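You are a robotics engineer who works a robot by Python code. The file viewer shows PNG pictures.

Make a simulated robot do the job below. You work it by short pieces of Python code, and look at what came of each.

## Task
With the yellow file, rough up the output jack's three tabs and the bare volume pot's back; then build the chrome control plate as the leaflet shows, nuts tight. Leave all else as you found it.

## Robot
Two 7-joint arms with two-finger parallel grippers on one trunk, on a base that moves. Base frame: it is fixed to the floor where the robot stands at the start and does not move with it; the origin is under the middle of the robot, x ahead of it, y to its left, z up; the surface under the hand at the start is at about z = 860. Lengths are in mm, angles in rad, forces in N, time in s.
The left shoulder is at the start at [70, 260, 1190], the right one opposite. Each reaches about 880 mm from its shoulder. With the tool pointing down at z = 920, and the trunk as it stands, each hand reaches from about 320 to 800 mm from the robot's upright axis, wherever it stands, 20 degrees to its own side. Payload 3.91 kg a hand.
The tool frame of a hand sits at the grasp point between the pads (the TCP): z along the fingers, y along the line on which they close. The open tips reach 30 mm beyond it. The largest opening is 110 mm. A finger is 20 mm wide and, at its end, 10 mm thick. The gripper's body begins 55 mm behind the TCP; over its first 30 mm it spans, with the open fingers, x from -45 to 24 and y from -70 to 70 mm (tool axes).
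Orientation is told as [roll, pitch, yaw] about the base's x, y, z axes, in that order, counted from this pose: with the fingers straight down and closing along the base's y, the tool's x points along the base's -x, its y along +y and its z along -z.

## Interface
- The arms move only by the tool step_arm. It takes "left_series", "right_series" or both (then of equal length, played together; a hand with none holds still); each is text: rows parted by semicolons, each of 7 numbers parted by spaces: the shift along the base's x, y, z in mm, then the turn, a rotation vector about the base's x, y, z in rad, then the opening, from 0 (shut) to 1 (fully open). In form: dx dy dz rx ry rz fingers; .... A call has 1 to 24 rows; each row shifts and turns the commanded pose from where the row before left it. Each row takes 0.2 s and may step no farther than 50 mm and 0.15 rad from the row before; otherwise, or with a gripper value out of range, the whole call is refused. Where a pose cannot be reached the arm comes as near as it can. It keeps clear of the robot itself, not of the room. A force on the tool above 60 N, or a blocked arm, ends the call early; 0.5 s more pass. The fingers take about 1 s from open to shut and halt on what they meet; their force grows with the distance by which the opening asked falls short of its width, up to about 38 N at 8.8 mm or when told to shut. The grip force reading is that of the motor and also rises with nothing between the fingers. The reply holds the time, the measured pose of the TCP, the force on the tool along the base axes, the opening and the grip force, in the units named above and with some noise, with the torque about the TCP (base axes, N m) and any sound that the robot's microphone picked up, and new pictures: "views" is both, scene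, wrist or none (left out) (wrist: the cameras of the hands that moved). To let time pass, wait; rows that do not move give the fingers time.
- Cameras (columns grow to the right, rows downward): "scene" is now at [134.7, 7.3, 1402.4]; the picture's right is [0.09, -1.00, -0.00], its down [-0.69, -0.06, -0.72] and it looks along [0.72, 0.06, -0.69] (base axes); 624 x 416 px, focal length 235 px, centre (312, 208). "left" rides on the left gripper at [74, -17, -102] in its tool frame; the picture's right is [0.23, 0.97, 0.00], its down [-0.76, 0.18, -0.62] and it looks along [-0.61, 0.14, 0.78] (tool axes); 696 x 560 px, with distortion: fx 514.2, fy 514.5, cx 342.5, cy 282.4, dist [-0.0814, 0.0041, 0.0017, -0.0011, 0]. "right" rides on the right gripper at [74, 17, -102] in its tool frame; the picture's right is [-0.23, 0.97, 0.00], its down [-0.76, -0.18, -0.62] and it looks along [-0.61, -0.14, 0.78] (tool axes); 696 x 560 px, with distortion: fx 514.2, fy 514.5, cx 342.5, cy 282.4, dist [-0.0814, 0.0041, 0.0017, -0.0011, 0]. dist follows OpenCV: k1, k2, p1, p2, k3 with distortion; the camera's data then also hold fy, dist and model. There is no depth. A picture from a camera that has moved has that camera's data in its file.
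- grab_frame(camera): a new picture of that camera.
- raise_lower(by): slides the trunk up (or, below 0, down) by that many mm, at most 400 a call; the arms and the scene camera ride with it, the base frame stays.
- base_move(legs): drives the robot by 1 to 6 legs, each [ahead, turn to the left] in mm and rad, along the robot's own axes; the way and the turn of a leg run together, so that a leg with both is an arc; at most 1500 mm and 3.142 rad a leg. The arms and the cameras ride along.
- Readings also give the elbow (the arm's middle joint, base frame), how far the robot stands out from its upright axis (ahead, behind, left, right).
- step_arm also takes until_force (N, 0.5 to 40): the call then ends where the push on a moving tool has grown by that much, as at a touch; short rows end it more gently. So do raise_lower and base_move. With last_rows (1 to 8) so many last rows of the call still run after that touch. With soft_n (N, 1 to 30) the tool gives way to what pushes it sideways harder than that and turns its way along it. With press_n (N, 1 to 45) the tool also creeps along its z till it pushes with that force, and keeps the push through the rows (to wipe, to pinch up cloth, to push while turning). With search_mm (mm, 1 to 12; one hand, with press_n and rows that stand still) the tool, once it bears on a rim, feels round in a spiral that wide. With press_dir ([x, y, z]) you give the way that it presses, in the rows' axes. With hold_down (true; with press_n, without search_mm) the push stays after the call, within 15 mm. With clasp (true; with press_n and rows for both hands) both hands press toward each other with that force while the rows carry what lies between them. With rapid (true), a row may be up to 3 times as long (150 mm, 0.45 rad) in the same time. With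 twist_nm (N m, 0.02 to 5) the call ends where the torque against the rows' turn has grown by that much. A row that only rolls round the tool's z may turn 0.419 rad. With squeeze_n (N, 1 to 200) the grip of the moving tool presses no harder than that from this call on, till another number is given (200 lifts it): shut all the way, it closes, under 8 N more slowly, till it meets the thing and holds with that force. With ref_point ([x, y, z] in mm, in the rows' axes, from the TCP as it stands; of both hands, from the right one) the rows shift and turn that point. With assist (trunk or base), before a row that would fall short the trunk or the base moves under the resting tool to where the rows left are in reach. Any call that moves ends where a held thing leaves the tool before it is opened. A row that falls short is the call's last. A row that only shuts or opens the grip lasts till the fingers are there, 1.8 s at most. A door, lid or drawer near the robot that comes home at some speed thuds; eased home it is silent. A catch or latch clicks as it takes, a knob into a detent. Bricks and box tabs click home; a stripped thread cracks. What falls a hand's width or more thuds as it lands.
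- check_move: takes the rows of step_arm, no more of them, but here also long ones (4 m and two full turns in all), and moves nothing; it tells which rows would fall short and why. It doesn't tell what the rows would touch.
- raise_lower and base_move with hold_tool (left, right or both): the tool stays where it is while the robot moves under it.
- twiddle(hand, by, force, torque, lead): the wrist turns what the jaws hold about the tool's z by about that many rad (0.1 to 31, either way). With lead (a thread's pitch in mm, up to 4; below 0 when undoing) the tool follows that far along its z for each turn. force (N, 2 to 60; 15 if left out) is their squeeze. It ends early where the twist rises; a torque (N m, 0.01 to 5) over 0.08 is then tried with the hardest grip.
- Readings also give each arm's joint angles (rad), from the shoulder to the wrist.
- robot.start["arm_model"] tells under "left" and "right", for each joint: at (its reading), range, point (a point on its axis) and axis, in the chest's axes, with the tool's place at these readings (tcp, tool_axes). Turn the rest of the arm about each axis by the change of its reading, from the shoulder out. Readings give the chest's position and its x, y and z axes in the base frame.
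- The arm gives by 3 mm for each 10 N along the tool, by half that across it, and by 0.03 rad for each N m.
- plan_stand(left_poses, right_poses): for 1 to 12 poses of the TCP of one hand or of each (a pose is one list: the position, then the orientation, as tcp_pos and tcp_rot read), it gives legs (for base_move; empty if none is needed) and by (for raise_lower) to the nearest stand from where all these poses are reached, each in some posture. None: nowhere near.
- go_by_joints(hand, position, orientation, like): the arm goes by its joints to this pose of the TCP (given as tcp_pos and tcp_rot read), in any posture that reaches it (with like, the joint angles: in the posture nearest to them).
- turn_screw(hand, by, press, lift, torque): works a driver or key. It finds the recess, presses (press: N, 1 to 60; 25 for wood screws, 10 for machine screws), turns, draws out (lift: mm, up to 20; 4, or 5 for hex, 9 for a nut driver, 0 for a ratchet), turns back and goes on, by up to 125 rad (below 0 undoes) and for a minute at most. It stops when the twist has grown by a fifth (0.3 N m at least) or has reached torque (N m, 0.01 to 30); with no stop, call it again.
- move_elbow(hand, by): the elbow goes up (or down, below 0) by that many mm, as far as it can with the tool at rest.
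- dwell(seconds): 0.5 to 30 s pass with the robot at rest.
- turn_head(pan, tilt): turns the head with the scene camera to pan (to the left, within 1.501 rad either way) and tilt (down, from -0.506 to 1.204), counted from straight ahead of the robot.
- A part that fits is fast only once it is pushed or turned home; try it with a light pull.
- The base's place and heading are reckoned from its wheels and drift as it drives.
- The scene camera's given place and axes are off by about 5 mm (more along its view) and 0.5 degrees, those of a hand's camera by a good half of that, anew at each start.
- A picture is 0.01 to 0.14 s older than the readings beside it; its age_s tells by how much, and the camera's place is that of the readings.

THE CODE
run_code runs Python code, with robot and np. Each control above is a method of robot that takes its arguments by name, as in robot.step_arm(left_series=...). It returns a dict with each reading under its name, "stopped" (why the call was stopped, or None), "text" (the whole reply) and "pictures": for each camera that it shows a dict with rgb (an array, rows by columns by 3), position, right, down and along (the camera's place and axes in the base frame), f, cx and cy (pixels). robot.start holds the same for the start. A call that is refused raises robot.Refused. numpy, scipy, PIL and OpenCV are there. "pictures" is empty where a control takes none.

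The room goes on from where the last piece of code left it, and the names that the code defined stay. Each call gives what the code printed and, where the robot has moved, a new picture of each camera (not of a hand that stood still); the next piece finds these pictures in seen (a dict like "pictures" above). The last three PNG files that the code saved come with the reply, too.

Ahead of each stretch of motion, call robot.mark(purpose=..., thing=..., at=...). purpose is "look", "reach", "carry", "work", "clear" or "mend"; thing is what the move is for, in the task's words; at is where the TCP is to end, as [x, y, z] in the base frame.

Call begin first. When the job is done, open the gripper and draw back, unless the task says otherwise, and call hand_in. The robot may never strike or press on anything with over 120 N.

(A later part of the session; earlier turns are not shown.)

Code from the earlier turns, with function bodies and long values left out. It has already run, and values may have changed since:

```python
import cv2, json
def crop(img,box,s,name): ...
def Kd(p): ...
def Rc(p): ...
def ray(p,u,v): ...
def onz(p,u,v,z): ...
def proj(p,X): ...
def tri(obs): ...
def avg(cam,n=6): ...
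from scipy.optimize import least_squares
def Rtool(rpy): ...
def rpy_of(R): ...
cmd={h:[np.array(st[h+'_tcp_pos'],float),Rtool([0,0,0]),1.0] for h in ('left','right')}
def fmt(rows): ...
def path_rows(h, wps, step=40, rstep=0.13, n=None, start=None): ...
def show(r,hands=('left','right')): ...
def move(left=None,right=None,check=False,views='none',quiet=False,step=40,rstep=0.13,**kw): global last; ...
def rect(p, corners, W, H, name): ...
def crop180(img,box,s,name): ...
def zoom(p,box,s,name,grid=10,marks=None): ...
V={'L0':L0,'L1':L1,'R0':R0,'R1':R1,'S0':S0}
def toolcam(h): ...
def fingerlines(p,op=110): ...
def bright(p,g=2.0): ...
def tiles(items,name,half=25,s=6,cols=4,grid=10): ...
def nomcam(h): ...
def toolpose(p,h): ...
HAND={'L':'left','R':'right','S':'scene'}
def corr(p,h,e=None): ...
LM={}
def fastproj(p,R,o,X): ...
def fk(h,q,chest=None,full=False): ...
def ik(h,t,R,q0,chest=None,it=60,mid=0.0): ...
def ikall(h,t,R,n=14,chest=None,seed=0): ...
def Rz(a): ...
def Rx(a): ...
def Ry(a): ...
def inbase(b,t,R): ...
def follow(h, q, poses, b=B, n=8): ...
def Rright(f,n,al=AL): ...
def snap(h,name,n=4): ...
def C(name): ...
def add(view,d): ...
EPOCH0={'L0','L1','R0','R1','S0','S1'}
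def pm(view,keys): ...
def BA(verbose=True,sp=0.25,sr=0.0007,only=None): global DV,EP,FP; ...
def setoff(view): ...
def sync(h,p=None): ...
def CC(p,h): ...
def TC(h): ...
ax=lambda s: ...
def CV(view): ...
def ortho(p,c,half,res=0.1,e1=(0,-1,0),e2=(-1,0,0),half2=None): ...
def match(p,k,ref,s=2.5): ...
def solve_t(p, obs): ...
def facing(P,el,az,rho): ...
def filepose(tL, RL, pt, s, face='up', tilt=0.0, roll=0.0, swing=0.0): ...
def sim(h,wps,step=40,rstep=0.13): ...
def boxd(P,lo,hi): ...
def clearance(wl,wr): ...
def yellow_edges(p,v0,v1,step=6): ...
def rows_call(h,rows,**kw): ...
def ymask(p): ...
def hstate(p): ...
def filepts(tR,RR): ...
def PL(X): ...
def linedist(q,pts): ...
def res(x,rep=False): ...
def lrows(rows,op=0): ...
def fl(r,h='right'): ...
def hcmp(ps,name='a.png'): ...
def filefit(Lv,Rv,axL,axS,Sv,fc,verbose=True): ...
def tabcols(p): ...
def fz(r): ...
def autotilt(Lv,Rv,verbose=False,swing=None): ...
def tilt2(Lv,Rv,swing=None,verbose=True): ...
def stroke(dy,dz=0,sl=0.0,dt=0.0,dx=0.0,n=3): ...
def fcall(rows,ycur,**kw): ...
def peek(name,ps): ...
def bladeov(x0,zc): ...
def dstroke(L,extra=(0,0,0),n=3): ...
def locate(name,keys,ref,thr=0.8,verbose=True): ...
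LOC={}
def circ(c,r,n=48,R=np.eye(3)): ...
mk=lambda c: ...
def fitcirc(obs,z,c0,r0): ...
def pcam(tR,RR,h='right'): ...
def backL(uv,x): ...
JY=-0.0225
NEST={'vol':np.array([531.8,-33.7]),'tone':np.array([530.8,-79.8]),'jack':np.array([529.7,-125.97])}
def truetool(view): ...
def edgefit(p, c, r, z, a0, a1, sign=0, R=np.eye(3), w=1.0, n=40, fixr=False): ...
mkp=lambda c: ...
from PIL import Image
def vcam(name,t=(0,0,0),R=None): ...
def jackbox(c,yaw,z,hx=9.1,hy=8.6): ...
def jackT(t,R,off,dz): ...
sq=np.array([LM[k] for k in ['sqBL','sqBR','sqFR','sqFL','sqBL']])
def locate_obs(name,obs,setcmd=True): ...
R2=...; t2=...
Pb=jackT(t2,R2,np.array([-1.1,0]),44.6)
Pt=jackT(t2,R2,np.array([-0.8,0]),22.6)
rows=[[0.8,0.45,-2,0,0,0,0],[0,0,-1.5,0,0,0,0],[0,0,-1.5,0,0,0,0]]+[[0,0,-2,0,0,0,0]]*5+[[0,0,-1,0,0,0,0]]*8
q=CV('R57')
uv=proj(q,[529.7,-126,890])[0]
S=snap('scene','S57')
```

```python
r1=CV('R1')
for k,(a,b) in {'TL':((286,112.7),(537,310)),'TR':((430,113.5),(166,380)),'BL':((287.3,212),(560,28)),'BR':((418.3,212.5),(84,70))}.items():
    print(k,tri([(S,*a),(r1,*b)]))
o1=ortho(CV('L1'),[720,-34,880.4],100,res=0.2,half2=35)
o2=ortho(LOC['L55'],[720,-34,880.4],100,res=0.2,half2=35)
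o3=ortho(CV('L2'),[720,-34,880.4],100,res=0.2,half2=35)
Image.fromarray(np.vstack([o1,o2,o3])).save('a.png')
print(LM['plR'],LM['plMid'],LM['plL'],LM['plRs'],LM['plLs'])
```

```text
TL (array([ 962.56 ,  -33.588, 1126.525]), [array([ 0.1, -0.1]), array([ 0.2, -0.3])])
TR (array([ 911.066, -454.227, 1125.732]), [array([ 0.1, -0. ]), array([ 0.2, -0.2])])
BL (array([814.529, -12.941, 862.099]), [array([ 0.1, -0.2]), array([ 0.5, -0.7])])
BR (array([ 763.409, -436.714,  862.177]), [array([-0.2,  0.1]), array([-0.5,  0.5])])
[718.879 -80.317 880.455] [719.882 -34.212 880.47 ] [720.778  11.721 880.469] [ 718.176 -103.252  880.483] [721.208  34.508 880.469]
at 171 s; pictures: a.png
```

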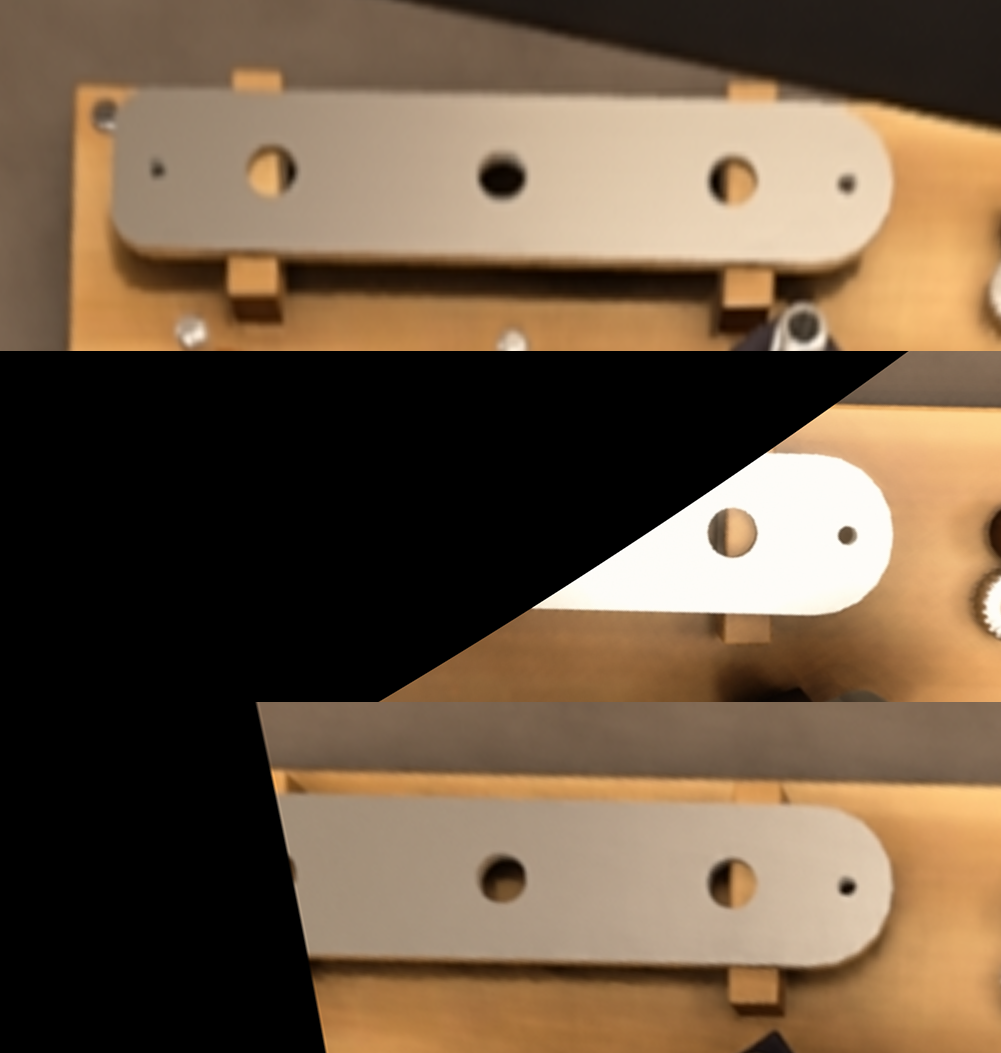

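```python
RP=Rtool([0,0,JY-np.pi/2])
GP=LM['plMid'][:2]+24.3*(LM['plR']-LM['plMid'])[:2]/46.1
print(GP)
cmd['left']=[np.array([530.6,-126,916.4]),Rtool([0.001,0.003,3.122]),0.0]
robot.mark(purpose='clear',thing='output jack',at=[530,-126,945])
r=move(left=[(None,None,0.25)],quiet=True)
robot.mark(purpose='reach',thing='chrome control plate',at=[GP[0],GP[1],920])
r=move(left=[([530.6,-126,942],None,0.25,2),([555,-118,955],Rtool([0,0,3.35]),0.3,2),([700,-64,945],Rtool([0,0,4.58]),0.42),([GP[0],GP[1],933],RP,0.42,1),([GP[0],GP[1],920],RP,0.42,1),(None,None,None,2)])
pL=snap('left','L58'); pR=snap('right','R58')
zoom(pR,(330,190,470,330),6,'a.png')
```

```text
[719.353 -58.514]
t 175.4 stopped: None
  left pos [720.4, -57.9, 920.1] rot [0.001, 0.004, -1.593] F [0.8, -0.1, -1.2] T [0.0, -0.02, 0.01] open 45.8 gf 0.0 q [1.747, 0.059, -1.984, 1.283, -1.234, 0.279, 1.41]
  * left_mean force [0.09, 0.12, 0.09]
  * right_mean force [-0.16, -0.18, -0.12]
  * left joints allow a turn about the tool's z of [4.712, -1.571]
L58 tool [720.179 -57.634 921.451] [ 0.002  0.003 -1.594]
R58 tool [ 503.229 -295.715  963.046] [-0.004 -0.554  1.426]
at 175 s; pictures: scene, left, a.png
```

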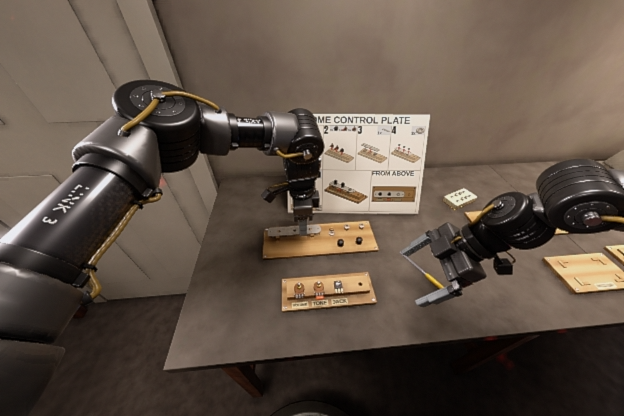

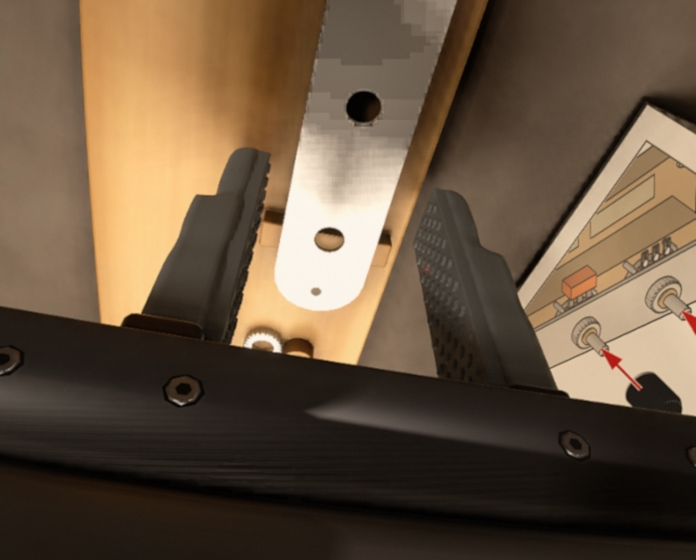

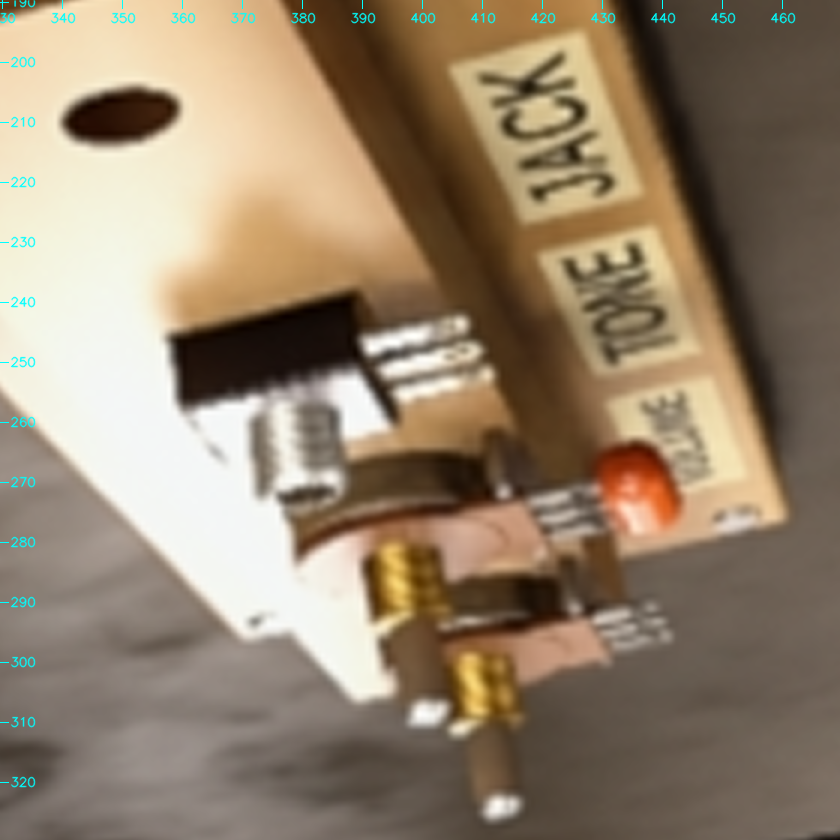

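```python
p=C('L58'); obs={}
for k,rr in (('plMid',4.95),('plR',4.95),('plRs',1.9)):
    c0=onz(p,*{'plMid':(363.5,106),'plR':(329,239),'plRs':(316,291.5)}[k],880.47)
    c,r_,e=edgefit(p,c0,rr,880.47,0,360,sign=1,w=0.8); print(k,c,r_,e)
    obs[k]=proj(p,np.r_[c,880.47])[0]
t2,R2=locate_obs('L58',obs)
q=LOC['L58']
zoom(q,(270,70,430,320),4,'a.png',marks=[proj(q,circ(LM[k],4.95)) for k in ('plMid','plR')])
```

```text
plMid [720.351 -33.289] 4.836509385842624 0.09221428821612632
plR [719.323 -79.63 ] 5.02479346890848 0.0567983835735939
plRs [ 718.801 -102.643] 1.7764083065879763 0.06726006639720339
L58 shift [-0.44 -1.05 -0.51] rot [ 0.2 -0.  -0.4] res 0.3 tool [719.74 -58.69 920.95] [ 0.002  0.003 -1.595]
at 175 s; pictures: a.png
```

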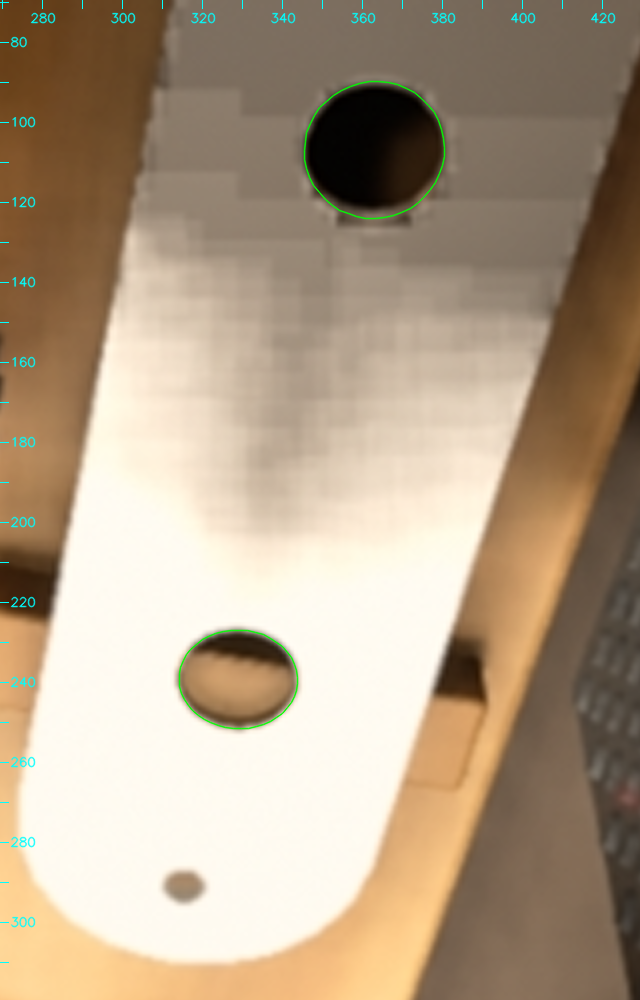

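```python
robot.mark(purpose='reach',thing='chrome control plate',at=[GP[0],GP[1],904])
r=move(left=[([GP[0],GP[1],904],RP,None,3),(None,None,None,2)])
r=move(left=[(None,None,0.0)])
pL=snap('left','L59')
p=C('L59'); print(toolpose(V['L59'],'left'))
```

```text
t 176.7 stopped: None
  left pos [720.3, -57.5, 902.0] rot [0.002, 0.003, -1.595] F [-0.5, 1.2, 0.2] T [-0.03, -0.01, 0.0] open 45.8 gf 0.1 q [1.716, 0.056, -1.995, 1.269, -1.216, 0.257, 1.403]
  * left_mean force [-0.27, -0.19, -0.28]
  * right_mean force [0.18, -0.02, 0.21]
  * left joints allow a turn about the tool's z of [4.712, -1.571]
t 177.5 stopped: None
  left pos [720.1, -57.4, 901.9] rot [0.002, 0.003, -1.595] F [-0.5, 0.2, 0.4] T [0.04, -0.04, 0.02] open 31.0 gf 38.1 q [1.716, 0.056, -1.993, 1.269, -1.216, 0.257, 1.403]
  * left_mean force [-0.25, 0.0, 0.63]
  * right_mean force [0.11, 0.15, -0.05]
  * left joints allow a turn about the tool's z of [4.712, -1.745]
L59 tool [721.519 -58.043 903.133] [ 0.002  0.003 -1.596]
(array([721.519, -58.043, 903.133]), array([[ 0.025,  1.   ,  0.002],
       [ 1.   , -0.025,  0.003],
       [ 0.003,  0.002, -1.   ]]))
at 178 s; pictures: scene, left
```

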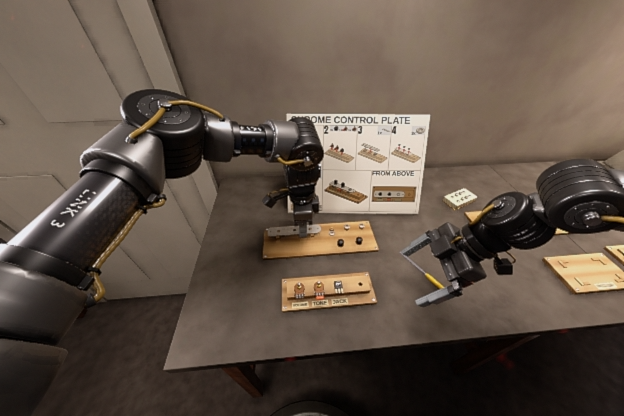

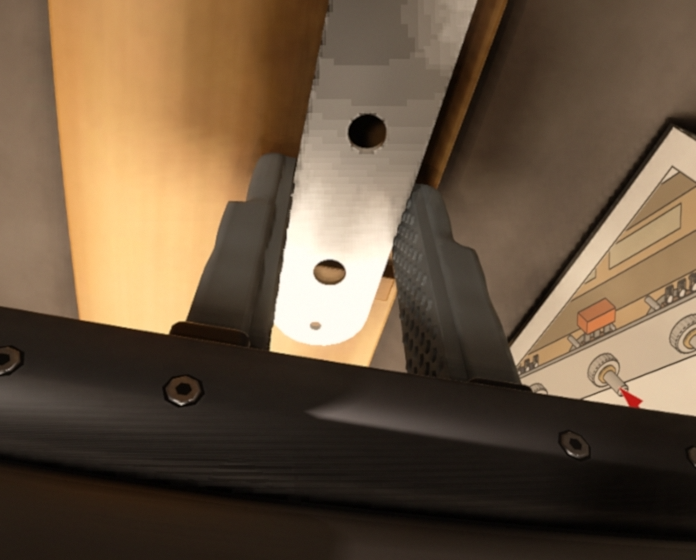

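```python
def plate_in_tool(name,guess):
    q=vcam(name); pts={}
    for k,rr in (('plMid',4.95),('plR',4.95),('plRs',1.8)):
        c0=onz(q,*guess[k],-22)
        c,r_,e=edgefit(q,c0,rr,-22,0,360,sign=1,w=0.8); pts[k]=proj(q,np.r_[c,-22])[0]; print(k,c.round(2),round(r_,2),pts[k].round(2))
    def res(x):
        d=np.array([np.cos(x[3]),np.sin(x[3]),0])
        return np.concatenate([proj(q,x[:3]-s*d)[0]-pts[k] for k,s in (('plMid',0),('plR',46.05),('plRs',69.0))])
    f=least_squares(res,[24,0,-22,0]); print(f.x.round(4),f.fun.round(2)); return f.x,pts
xP,ptsP=plate_in_tool('L59',{'plMid':(367,130.5),'plR':(329.5,272),'plRs':(315.5,325.5)})
```

```text
plMid [24.95  0.37] 4.61 [366.63 131.01]
plR [-21.16   0.13] 4.91 [329.13 272.08]
plRs [-44.1    0.03] 1.74 [314.95 325.43]
[ 25.002   0.384 -21.87    0.005] [ 0.    0.01 -0.01 -0.04  0.01  0.03]
at 178 s; pictures: none, as the robot has not moved
```

```python
RP2=Rtool([0,0,JY-np.pi/2-0.005])
mT=np.array([25.0,-0.38,21.9])
tgt=np.r_[NEST['tone'],0]-RP2@mT; print(tgt)
cmd['left'][0]=np.array([719.5,-59.0,902.4]); cmd['left'][1]=Rtool([0.002,0.003,-1.596])
robot.mark(purpose='carry',thing='chrome control plate',at=[tgt[0],tgt[1],918])
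r=move(left=[([718,-59.5,925],None,None,2),([690,-67,950],RP2,None,2),([550,-100,953],RP2,None,4),([tgt[0],tgt[1],949],RP2,None,1),([tgt[0],tgt[1],942],RP2,None,1),(None,None,None,2)])
pL=snap('left','L60'); pR=snap('right','R60')
zoom(pR,(300,190,470,360),5,'a.png')
```

```text
[ 530.372 -104.891   21.9  ]
t 180.3 stopped: None
  left pos [531.7, -102.1, 943.0] rot [-0.007, -0.003, -1.594] F [-0.7, -0.3, -1.1] T [-0.03, -0.04, -0.03] open 31.0 gf 38.5 q [1.847, -0.035, -1.847, 1.902, -1.204, 0.171, 2.107]
  * left_mean force [0.15, 0.02, -0.65]
  * right_mean force [-0.18, -0.16, 0.2]
  * left joints allow a turn about the tool's z of [5.236, -0.873]
L60 tool [ 531.708 -103.718  944.24 ] [-0.006 -0.007 -1.595]
R60 tool [ 503.292 -295.715  963.121] [-0.004 -0.554  1.427]
at 180 s; pictures: scene, left, a.png
```

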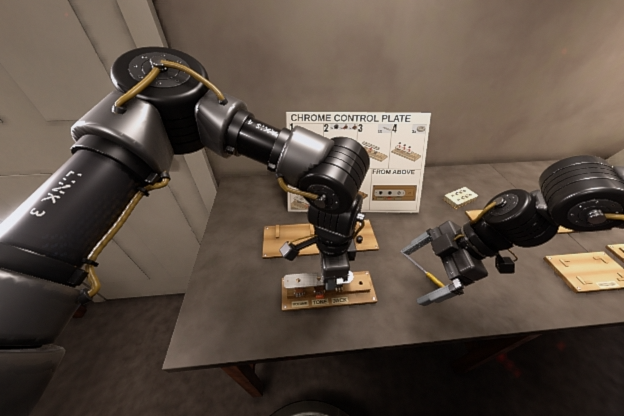

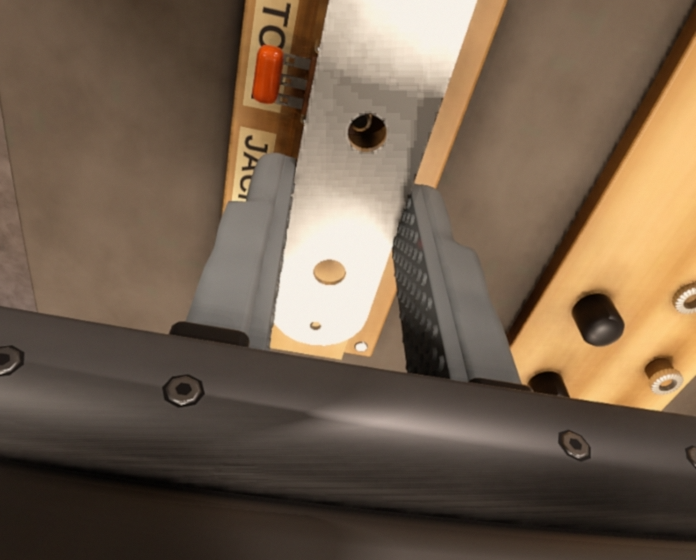

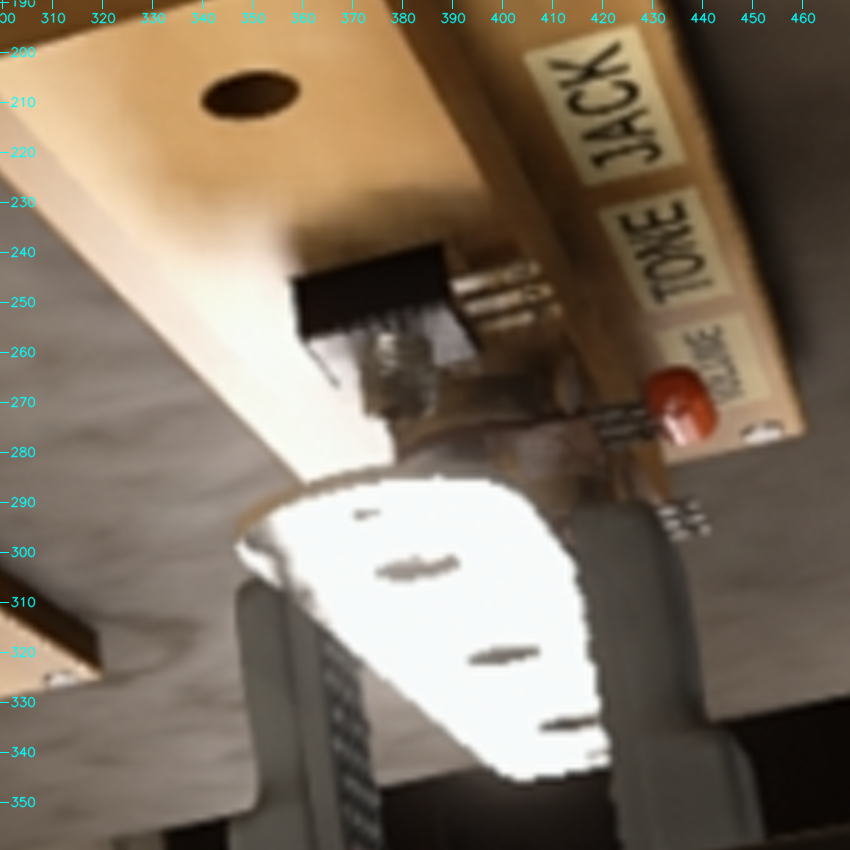

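```python
p=C('L60')
o1=ortho(p,[515,-130,870.2],85,res=0.17,half2=50)
o2=ortho(LOC['L56'],[515,-130,870.2],85,res=0.17,half2=50)
o3=ortho(CV('L45'),[515,-130,870.2],85,res=0.17,half2=50)
Image.fromarray(np.vstack([o1,o2])).save('a.png')
zoom(p,(335,95,400,165),12,'b.png',marks=[proj(p,circ(np.r_[NEST['tone'],912.8],2.5))])
Image.fromarray(V['L45']['rgb']).save('c.png')
```

```text
at 180 s; pictures: a.png, b.png, c.png
```

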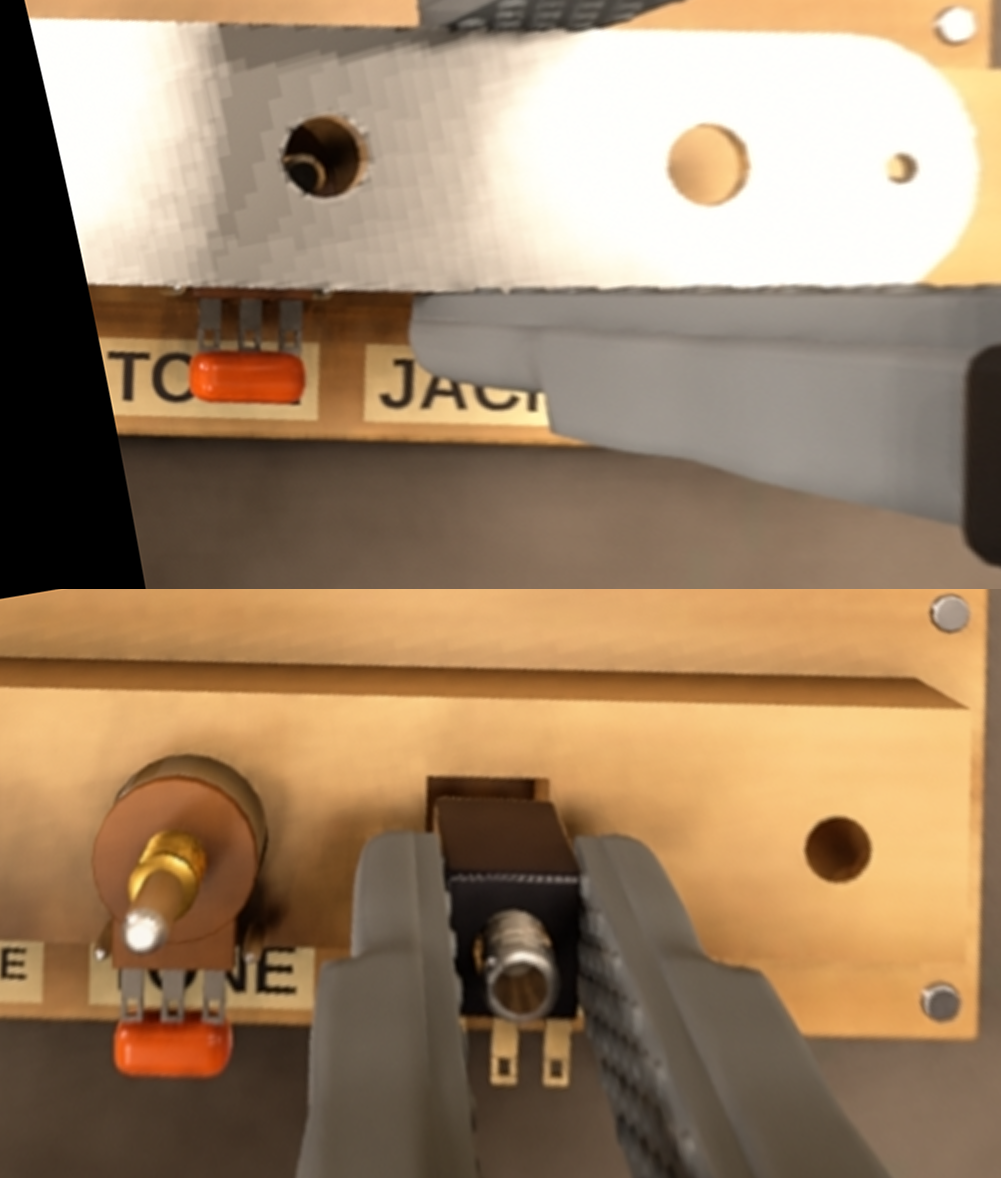

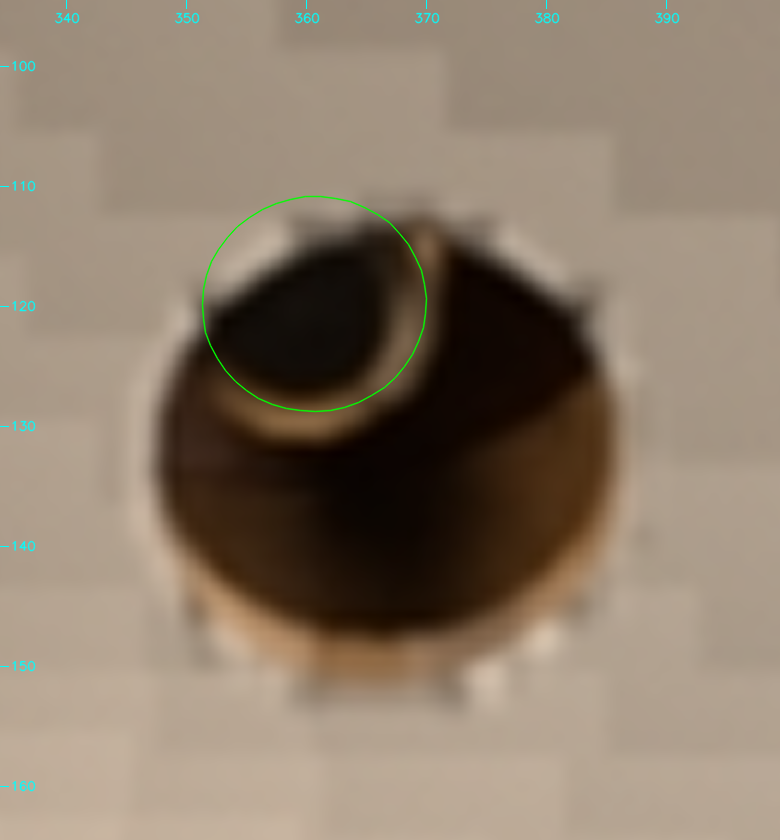

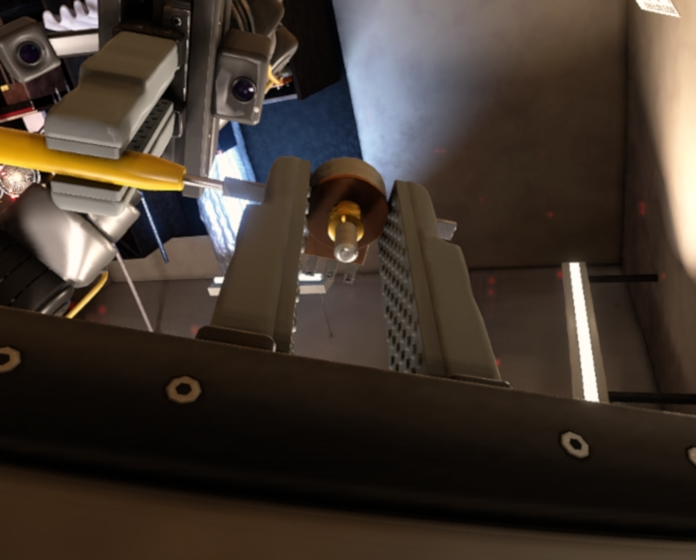

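```python
t,R=toolpose(V['L60'],'left'); t=t+np.array([0.25,0.1,0])
print('mid hole',t+R@mT)
cmd['left'][0]=t; cmd['left'][1]=R
r=move(left=[([tgt[0],tgt[1],940],RP2,None,2),([tgt[0],tgt[1],929.5],RP2,None,4),(None,None,None,2)],until_force=4)
pL=snap('left','L61'); pR=snap('right','R61')
p=C('L61')
zoom(p,(335,95,400,175),10,'b.png',marks=[proj(p,circ(np.r_[NEST['tone'],912.8],2.9)),proj(p,circ(np.r_[NEST['tone'],901.7],4.75))])
zoom(pR,(320,210,460,350),6,'a.png')
```

```text
mid hole [532.043 -78.773 922.162]
t 182.0 stopped: None
  left pos [528.0, -104.1, 926.7] rot [0.002, 0.001, -1.602] F [-0.4, 0.2, -0.9] T [-0.04, 0.0, 0.0] open 31.0 gf 37.9 q [1.819, -0.056, -1.868, 1.895, -1.203, 0.136, 2.107]
  * left_mean force [-0.13, 0.38, -0.34]
  * right_mean force [0.12, 0.23, -0.03]
  * left joints allow a turn about the tool's z of [5.236, -0.873]
L61 tool [ 527.824 -104.277  929.043] [ 0.003  0.001 -1.602]
R61 tool [ 503.292 -295.711  963.129] [-0.004 -0.554  1.427]
at 182 s; pictures: scene, left, b.png, a.png
```

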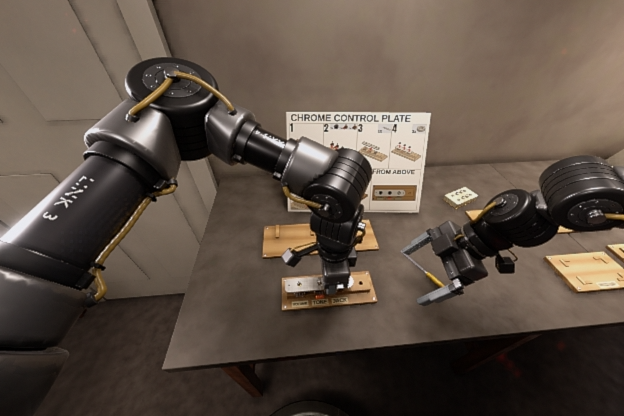

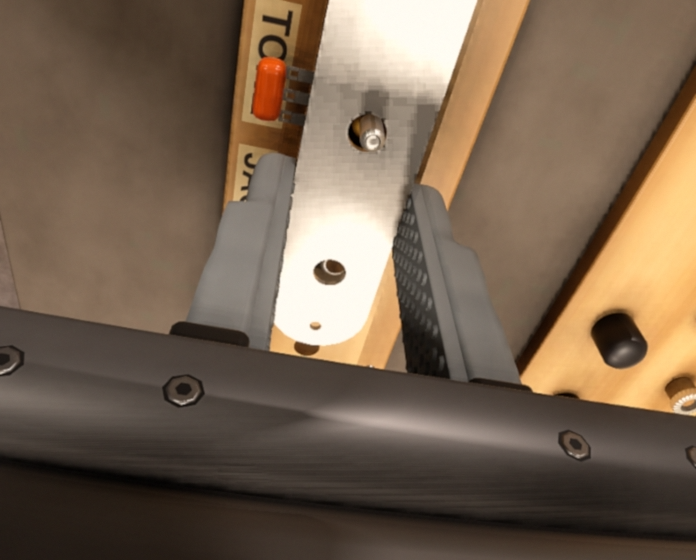

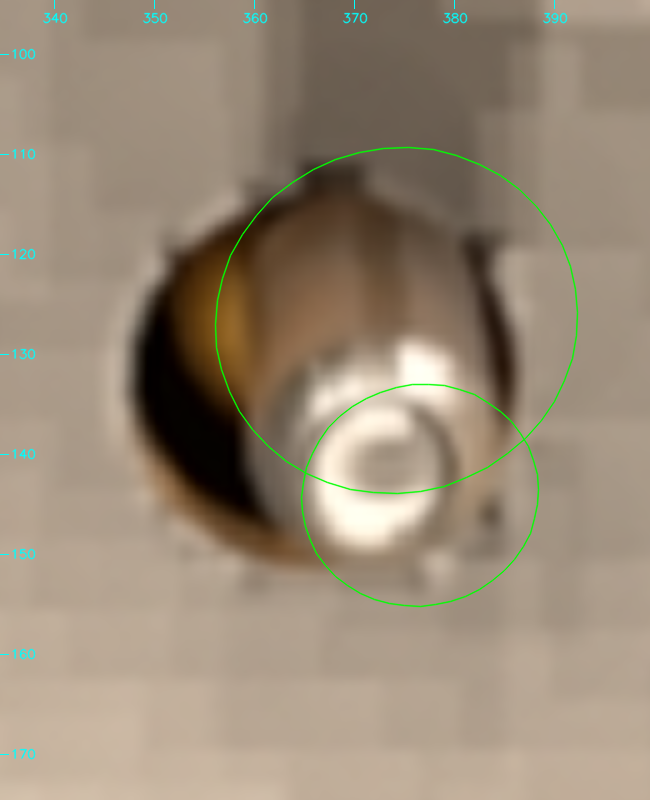

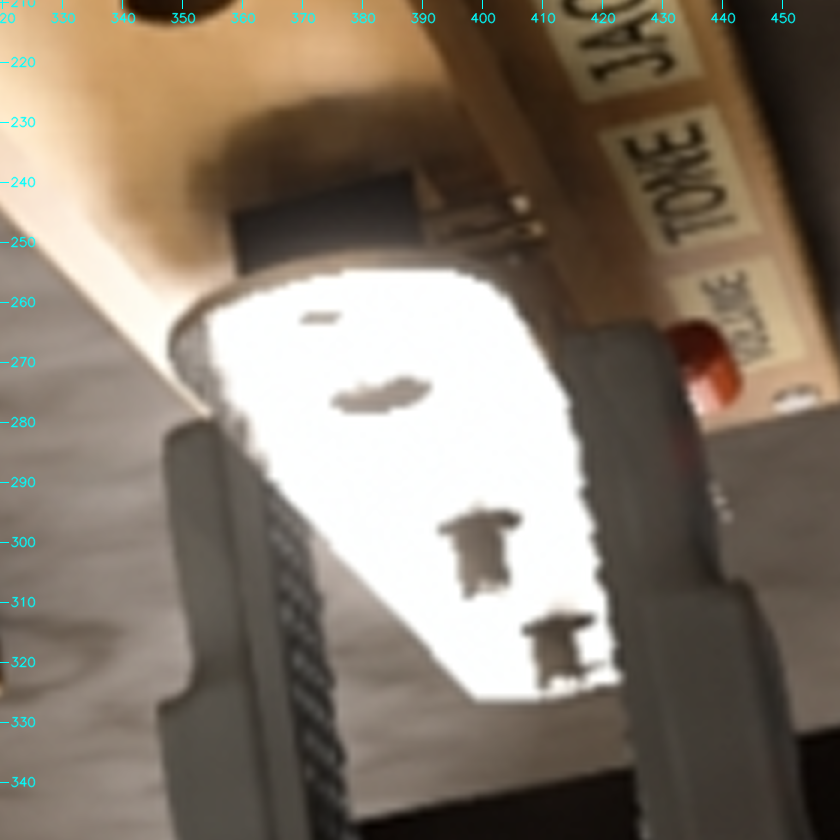

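```python
LM['labT']=onz(LOC['L56'],*proj(LOC['L56'],[493.6,-98.2,870.2])[0],870.2)
def match2(p,X,ref,r=4,s=3.5):
    g=lambda im: cv2.GaussianBlur(cv2.cvtColor(im,cv2.COLOR_RGB2GRAY).astype(np.float32),(0,0),1.5)
    T=g(ortho(ref,X,r)); I=g(ortho(p,X,r+s))
    m=cv2.matchTemplate(I,T,cv2.TM_CCOEFF_NORMED); j,i=np.unravel_index(m.argmax(),m.shape)
    return np.array([-(j-(m.shape[0]-1)/2)*0.1,-(i-(m.shape[1]-1)/2)*0.1,0]),m.max()
p=C('L61')
Image.fromarray(np.vstack([ortho(p,[520,-125,870.2],75,res=0.15,half2=45),ortho(LOC['L56'],[520,-125,870.2],75,res=0.15,half2=45)])).save('a.png')
zoom(p,(300,245,360,300),12,'b.png',marks=[proj(p,circ(np.r_[NEST['jack'],902.3]+[-1,0,0],r_)) for r_ in (3.2,4.75)])
# side camera: shaft tops and plate holes
rq=CV('R61')
def ony(p,u,v,y):
    d=ray(p,u,v);o=np.array(p['position']);return o+d*(y-o[1])/d[1]
for nm,u,v,y in (('toneTop',401,308.3,-79.9),('volTop',413.2,323.8,-33.8),('holeJ',383,275.6,-126),('holeT',399.6,296.5,-79.9),('holeV',412.5,313.2,-33.8)):
    print(nm,ony(rq,u,v,y).round(2))
print('jack top',ony(rq,380.7,271.7,-126))
```

```text
toneTop [528.61 -79.9  912.  ]
volTop [530.22 -33.8  911.8 ]
holeJ [ 527.19 -126.    904.17]
holeT [528.24 -79.9  903.8 ]
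holeV [529.39 -33.8  903.7 ]
jack top [ 528.183 -126.     901.455]
at 182 s; pictures: a.png, b.png
```

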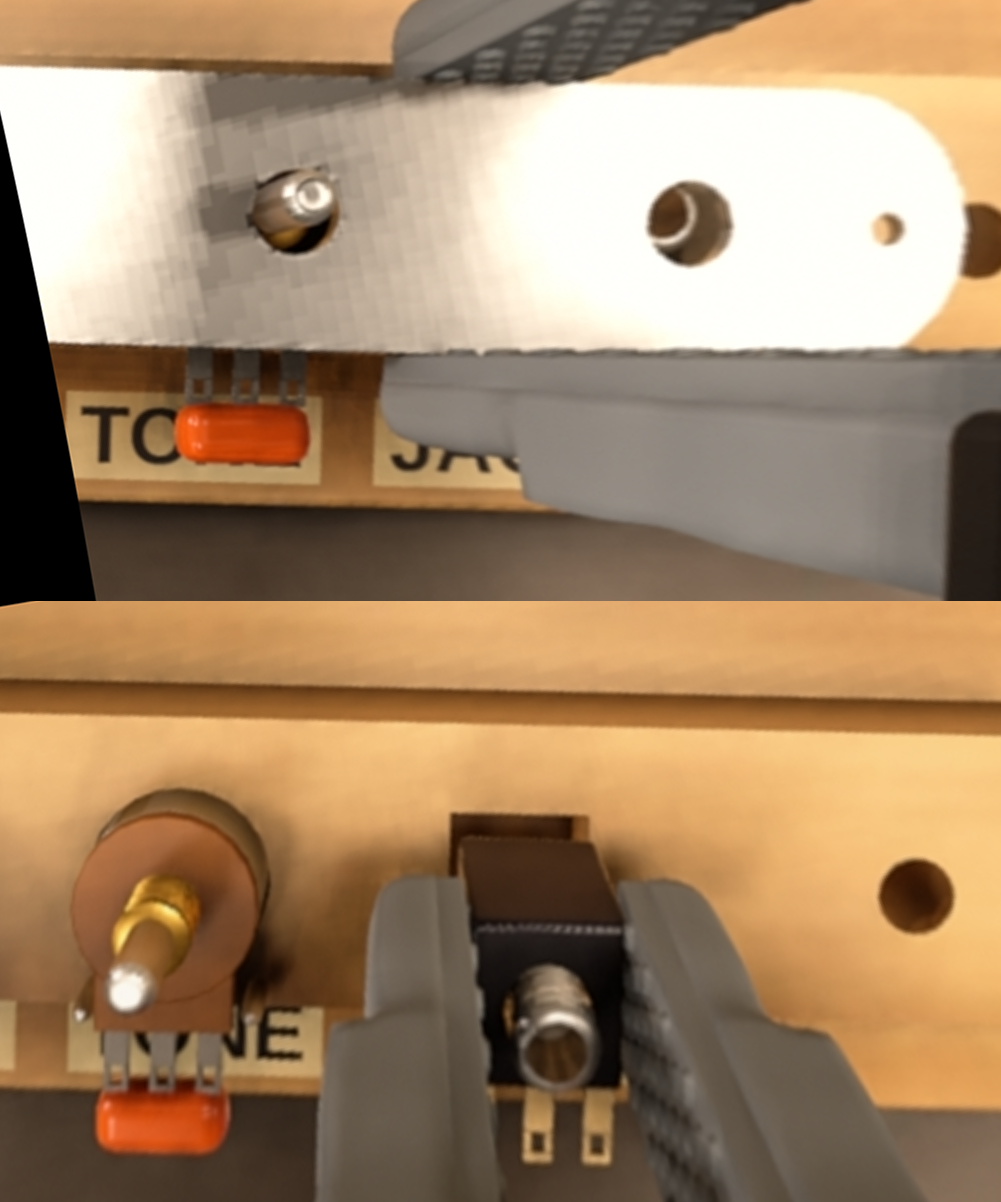

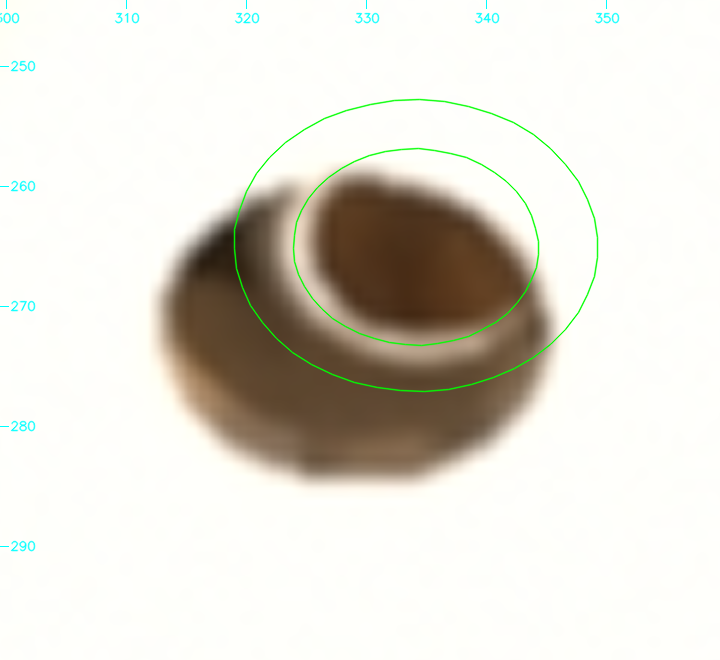

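```python
t,R=toolpose(V['L61'],'left'); p=C('L61')
hT=t+R@mT; hJ=t+R@(mT+np.array([-46.05,0.23,0])); print(hT,hJ)
for z in (912,913,914): print('shaft',z,(onz(p,372.3,141.8,z)-hT).round(2), onz(p,372.3,141.8,z).round(2))
for z in (901,902,903): print('jack',z,(onz(p,335.3,264.3,z)-hJ).round(2), onz(p,335.3,264.3,z).round(2))
# heights of shaft tops and jack top from earlier views
rq=LOC.get('R58') or CV('R58')
print('hole mark in R58',proj(rq,LM['hole']), 'seen (349.7,209)')
def shiftcam(p,obs):
    x,e=solve_t(p,obs); c=np.mean([LM[k] for k in obs],0); Q=cv2.Rodrigues(x[3:])[0]
    q=dict(p); q['position']=Q@(p['position']-c)+c+x[:3]
    for k in ('right','down','along'): q[k]=Q@p[k]
    print(x.round(4),e.tolist()); return q
tiles([(rq,proj(rq,LM[k])[0],[proj(rq,LM[k])]) for k in ('hole','jigBR','jigFR','blkBR','blkFR','jigFL','jigBL','sqBR')],'a.png',half=15,s=8)
```

```text
[528.286 -79.25  907.176] [ 527.068 -125.284  907.115]
shaft 912 [ 1.36 -0.57  4.82] [529.64 -79.82 912.  ]
shaft 913 [ 1.21 -0.16  5.82] [529.5  -79.41 913.  ]
shaft 914 [1.07 0.25 6.82] [529.35 -79.   914.  ]
jack 901 [ 2.09 -1.26 -6.11] [ 529.16 -126.54  901.  ]
jack 902 [ 1.96 -0.52 -5.11] [ 529.03 -125.81  902.  ]
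jack 903 [ 1.83  0.21 -4.11] [ 528.9  -125.07  903.  ]
hole mark in R58 [[346.925 210.308]] seen (349.7,209)
at 182 s; pictures: a.png
```

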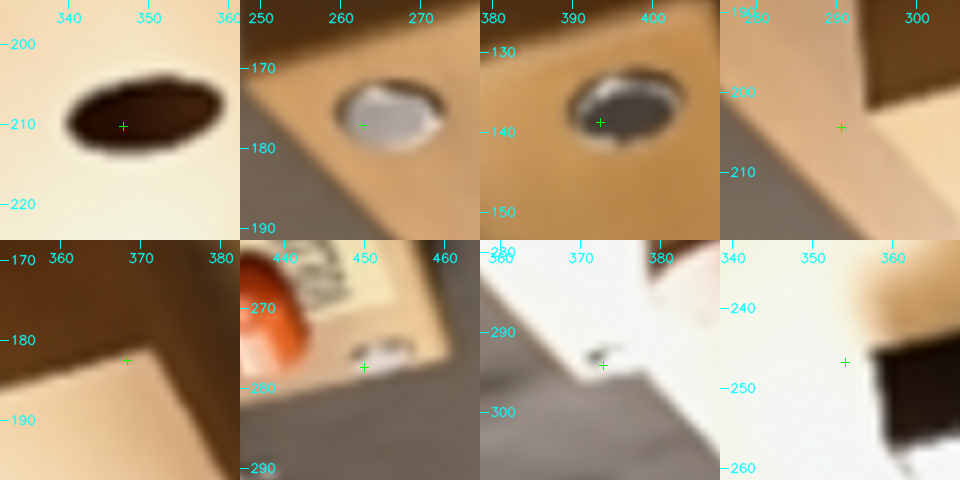

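```python
RS=shiftcam(C('R58'),{'hole':(349.6,208.8),'jigBR':(266.1,176.2),'jigFR':(396.6,137.4),'blkBR':(293.6,202.4),'blkFR':(371.3,180.9),'jigFL':(452.3,276.6)})
def side(name):
    q=dict(RS); q['rgb']=V[name]['rgb']; return q
for nm,u,v,y in (('toneTop',401,308.3,-79.9),('volTop',413.2,323.8,-33.8),('jacktop',380.7,271.7,-126),('holeJ',383,275.6,-125.5),('holeT',399.6,296.5,-79.5),('holeV',412.5,313.2,-33.4)):
    print(nm,ony(RS,u,v,y).round(2))
q=side('R58')
mk=[proj(q,circ(np.r_[NEST[k],z],r_)) for k,z,r_ in (('jack',902.3,4.75),('jack',893.8,4.75),('tone',893.7,11.9),('tone',901.7,4.75),('tone',912.6,3),('vol',901.7,4.75),('vol',912.6,3))]
zoom(q,(350,235,445,335),10,'a.png',marks=mk)
q=side('R61')
mk=[proj(q,circ(h_,4.95)) for h_ in (hT,hJ,2*hT-hJ)]
zoom(q,(340,235,445,335),10,'b.png',marks=mk)
```

```text
[ 1.461 -0.394  0.566 -0.    -0.    -0.001] [[0.1, 0.1], [-0.3, -0.5], [-0.0, -0.1], [0.1, 0.6], [0.2, 0.1], [-0.3, -0.1]]
toneTop [530.21 -79.9  912.35]
volTop [531.86 -33.8  912.15]
jacktop [ 529.75 -126.    901.79]
holeJ [ 528.86 -125.5   904.31]
holeT [529.92 -79.5  904.01]
holeV [531.1  -33.4  903.93]
at 182 s; pictures: a.png, b.png
```

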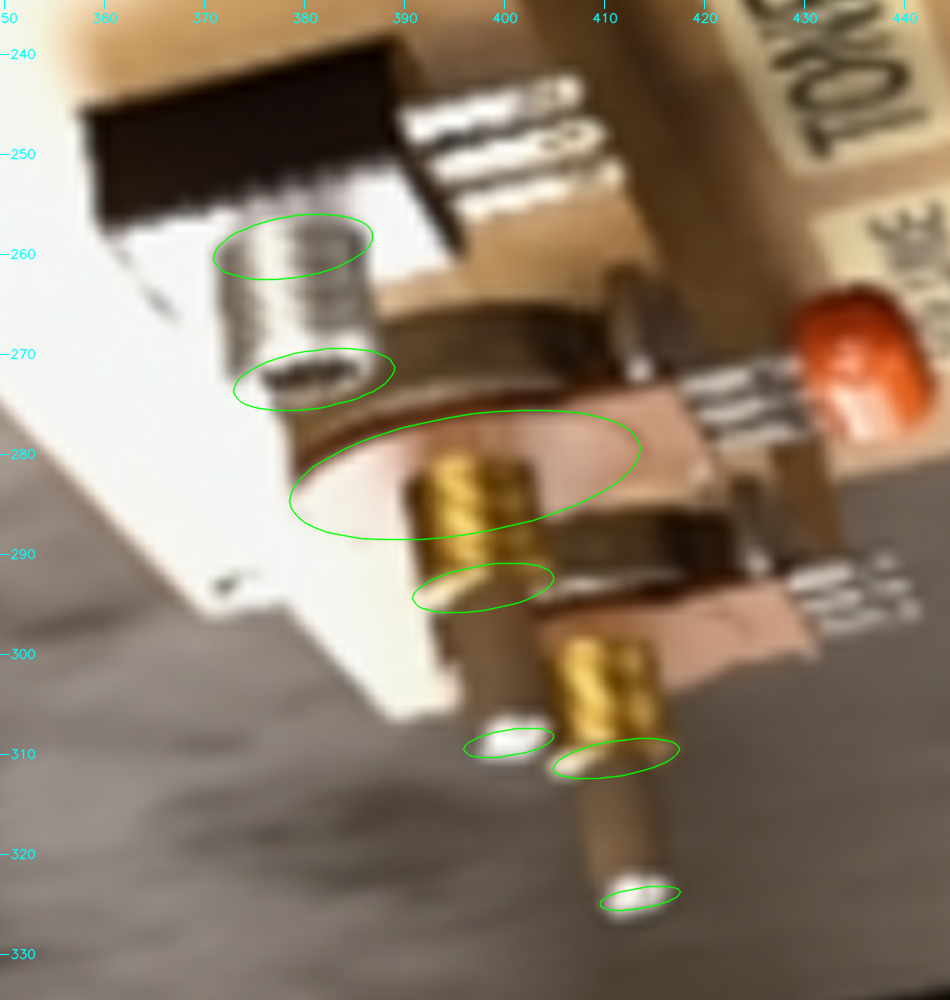

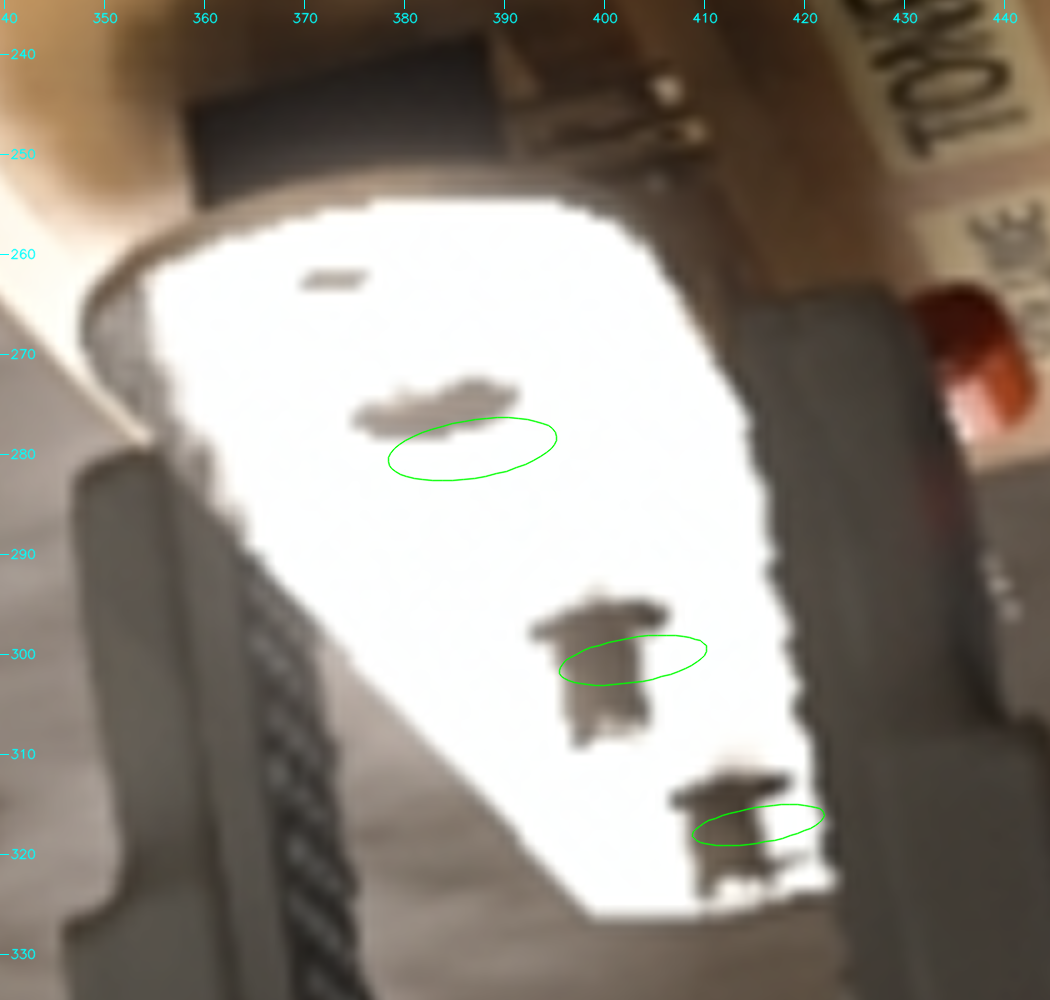

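```python
p=C('L61'); q56=LOC['L56']
# label corners: pick in L56 (localised) and in L61
def corner(pp,X,r=2.5):
    im=ortho(pp,X,r,res=0.025); return im
cands={'labT_BR':[493.6,-98.2,870.2],'labT_TR':[506.4,-98.0,870.2],'labT_BL':[494.4,-60.0,870.2],'labT_TL':[507.3,-59.8,870.2]}
ims=[np.hstack([corner(pp,X,3) for X in cands.values()]) for pp in (q56,p,LOC['L52'],CV('L47'))]
im=np.vstack(ims)
for i in range(4):
    for j in range(4): cv2.drawMarker(im,(120+241*j,120+241*i),(0,255,0),cv2.MARKER_CROSS,15,1)
Image.fromarray(im).save('a.png')
tiles([(q56,(179,179),[proj(q56,circ(np.r_[NEST['tone'],912.4],2))]),(C('L57'),(162,216)),(C('L57'),(345,228)),(p,(306,346),[proj(p,circ(LM['hole'],5))])],'b.png',half=22,s=6)
```

```text
at 182 s; pictures: a.png, b.png
```

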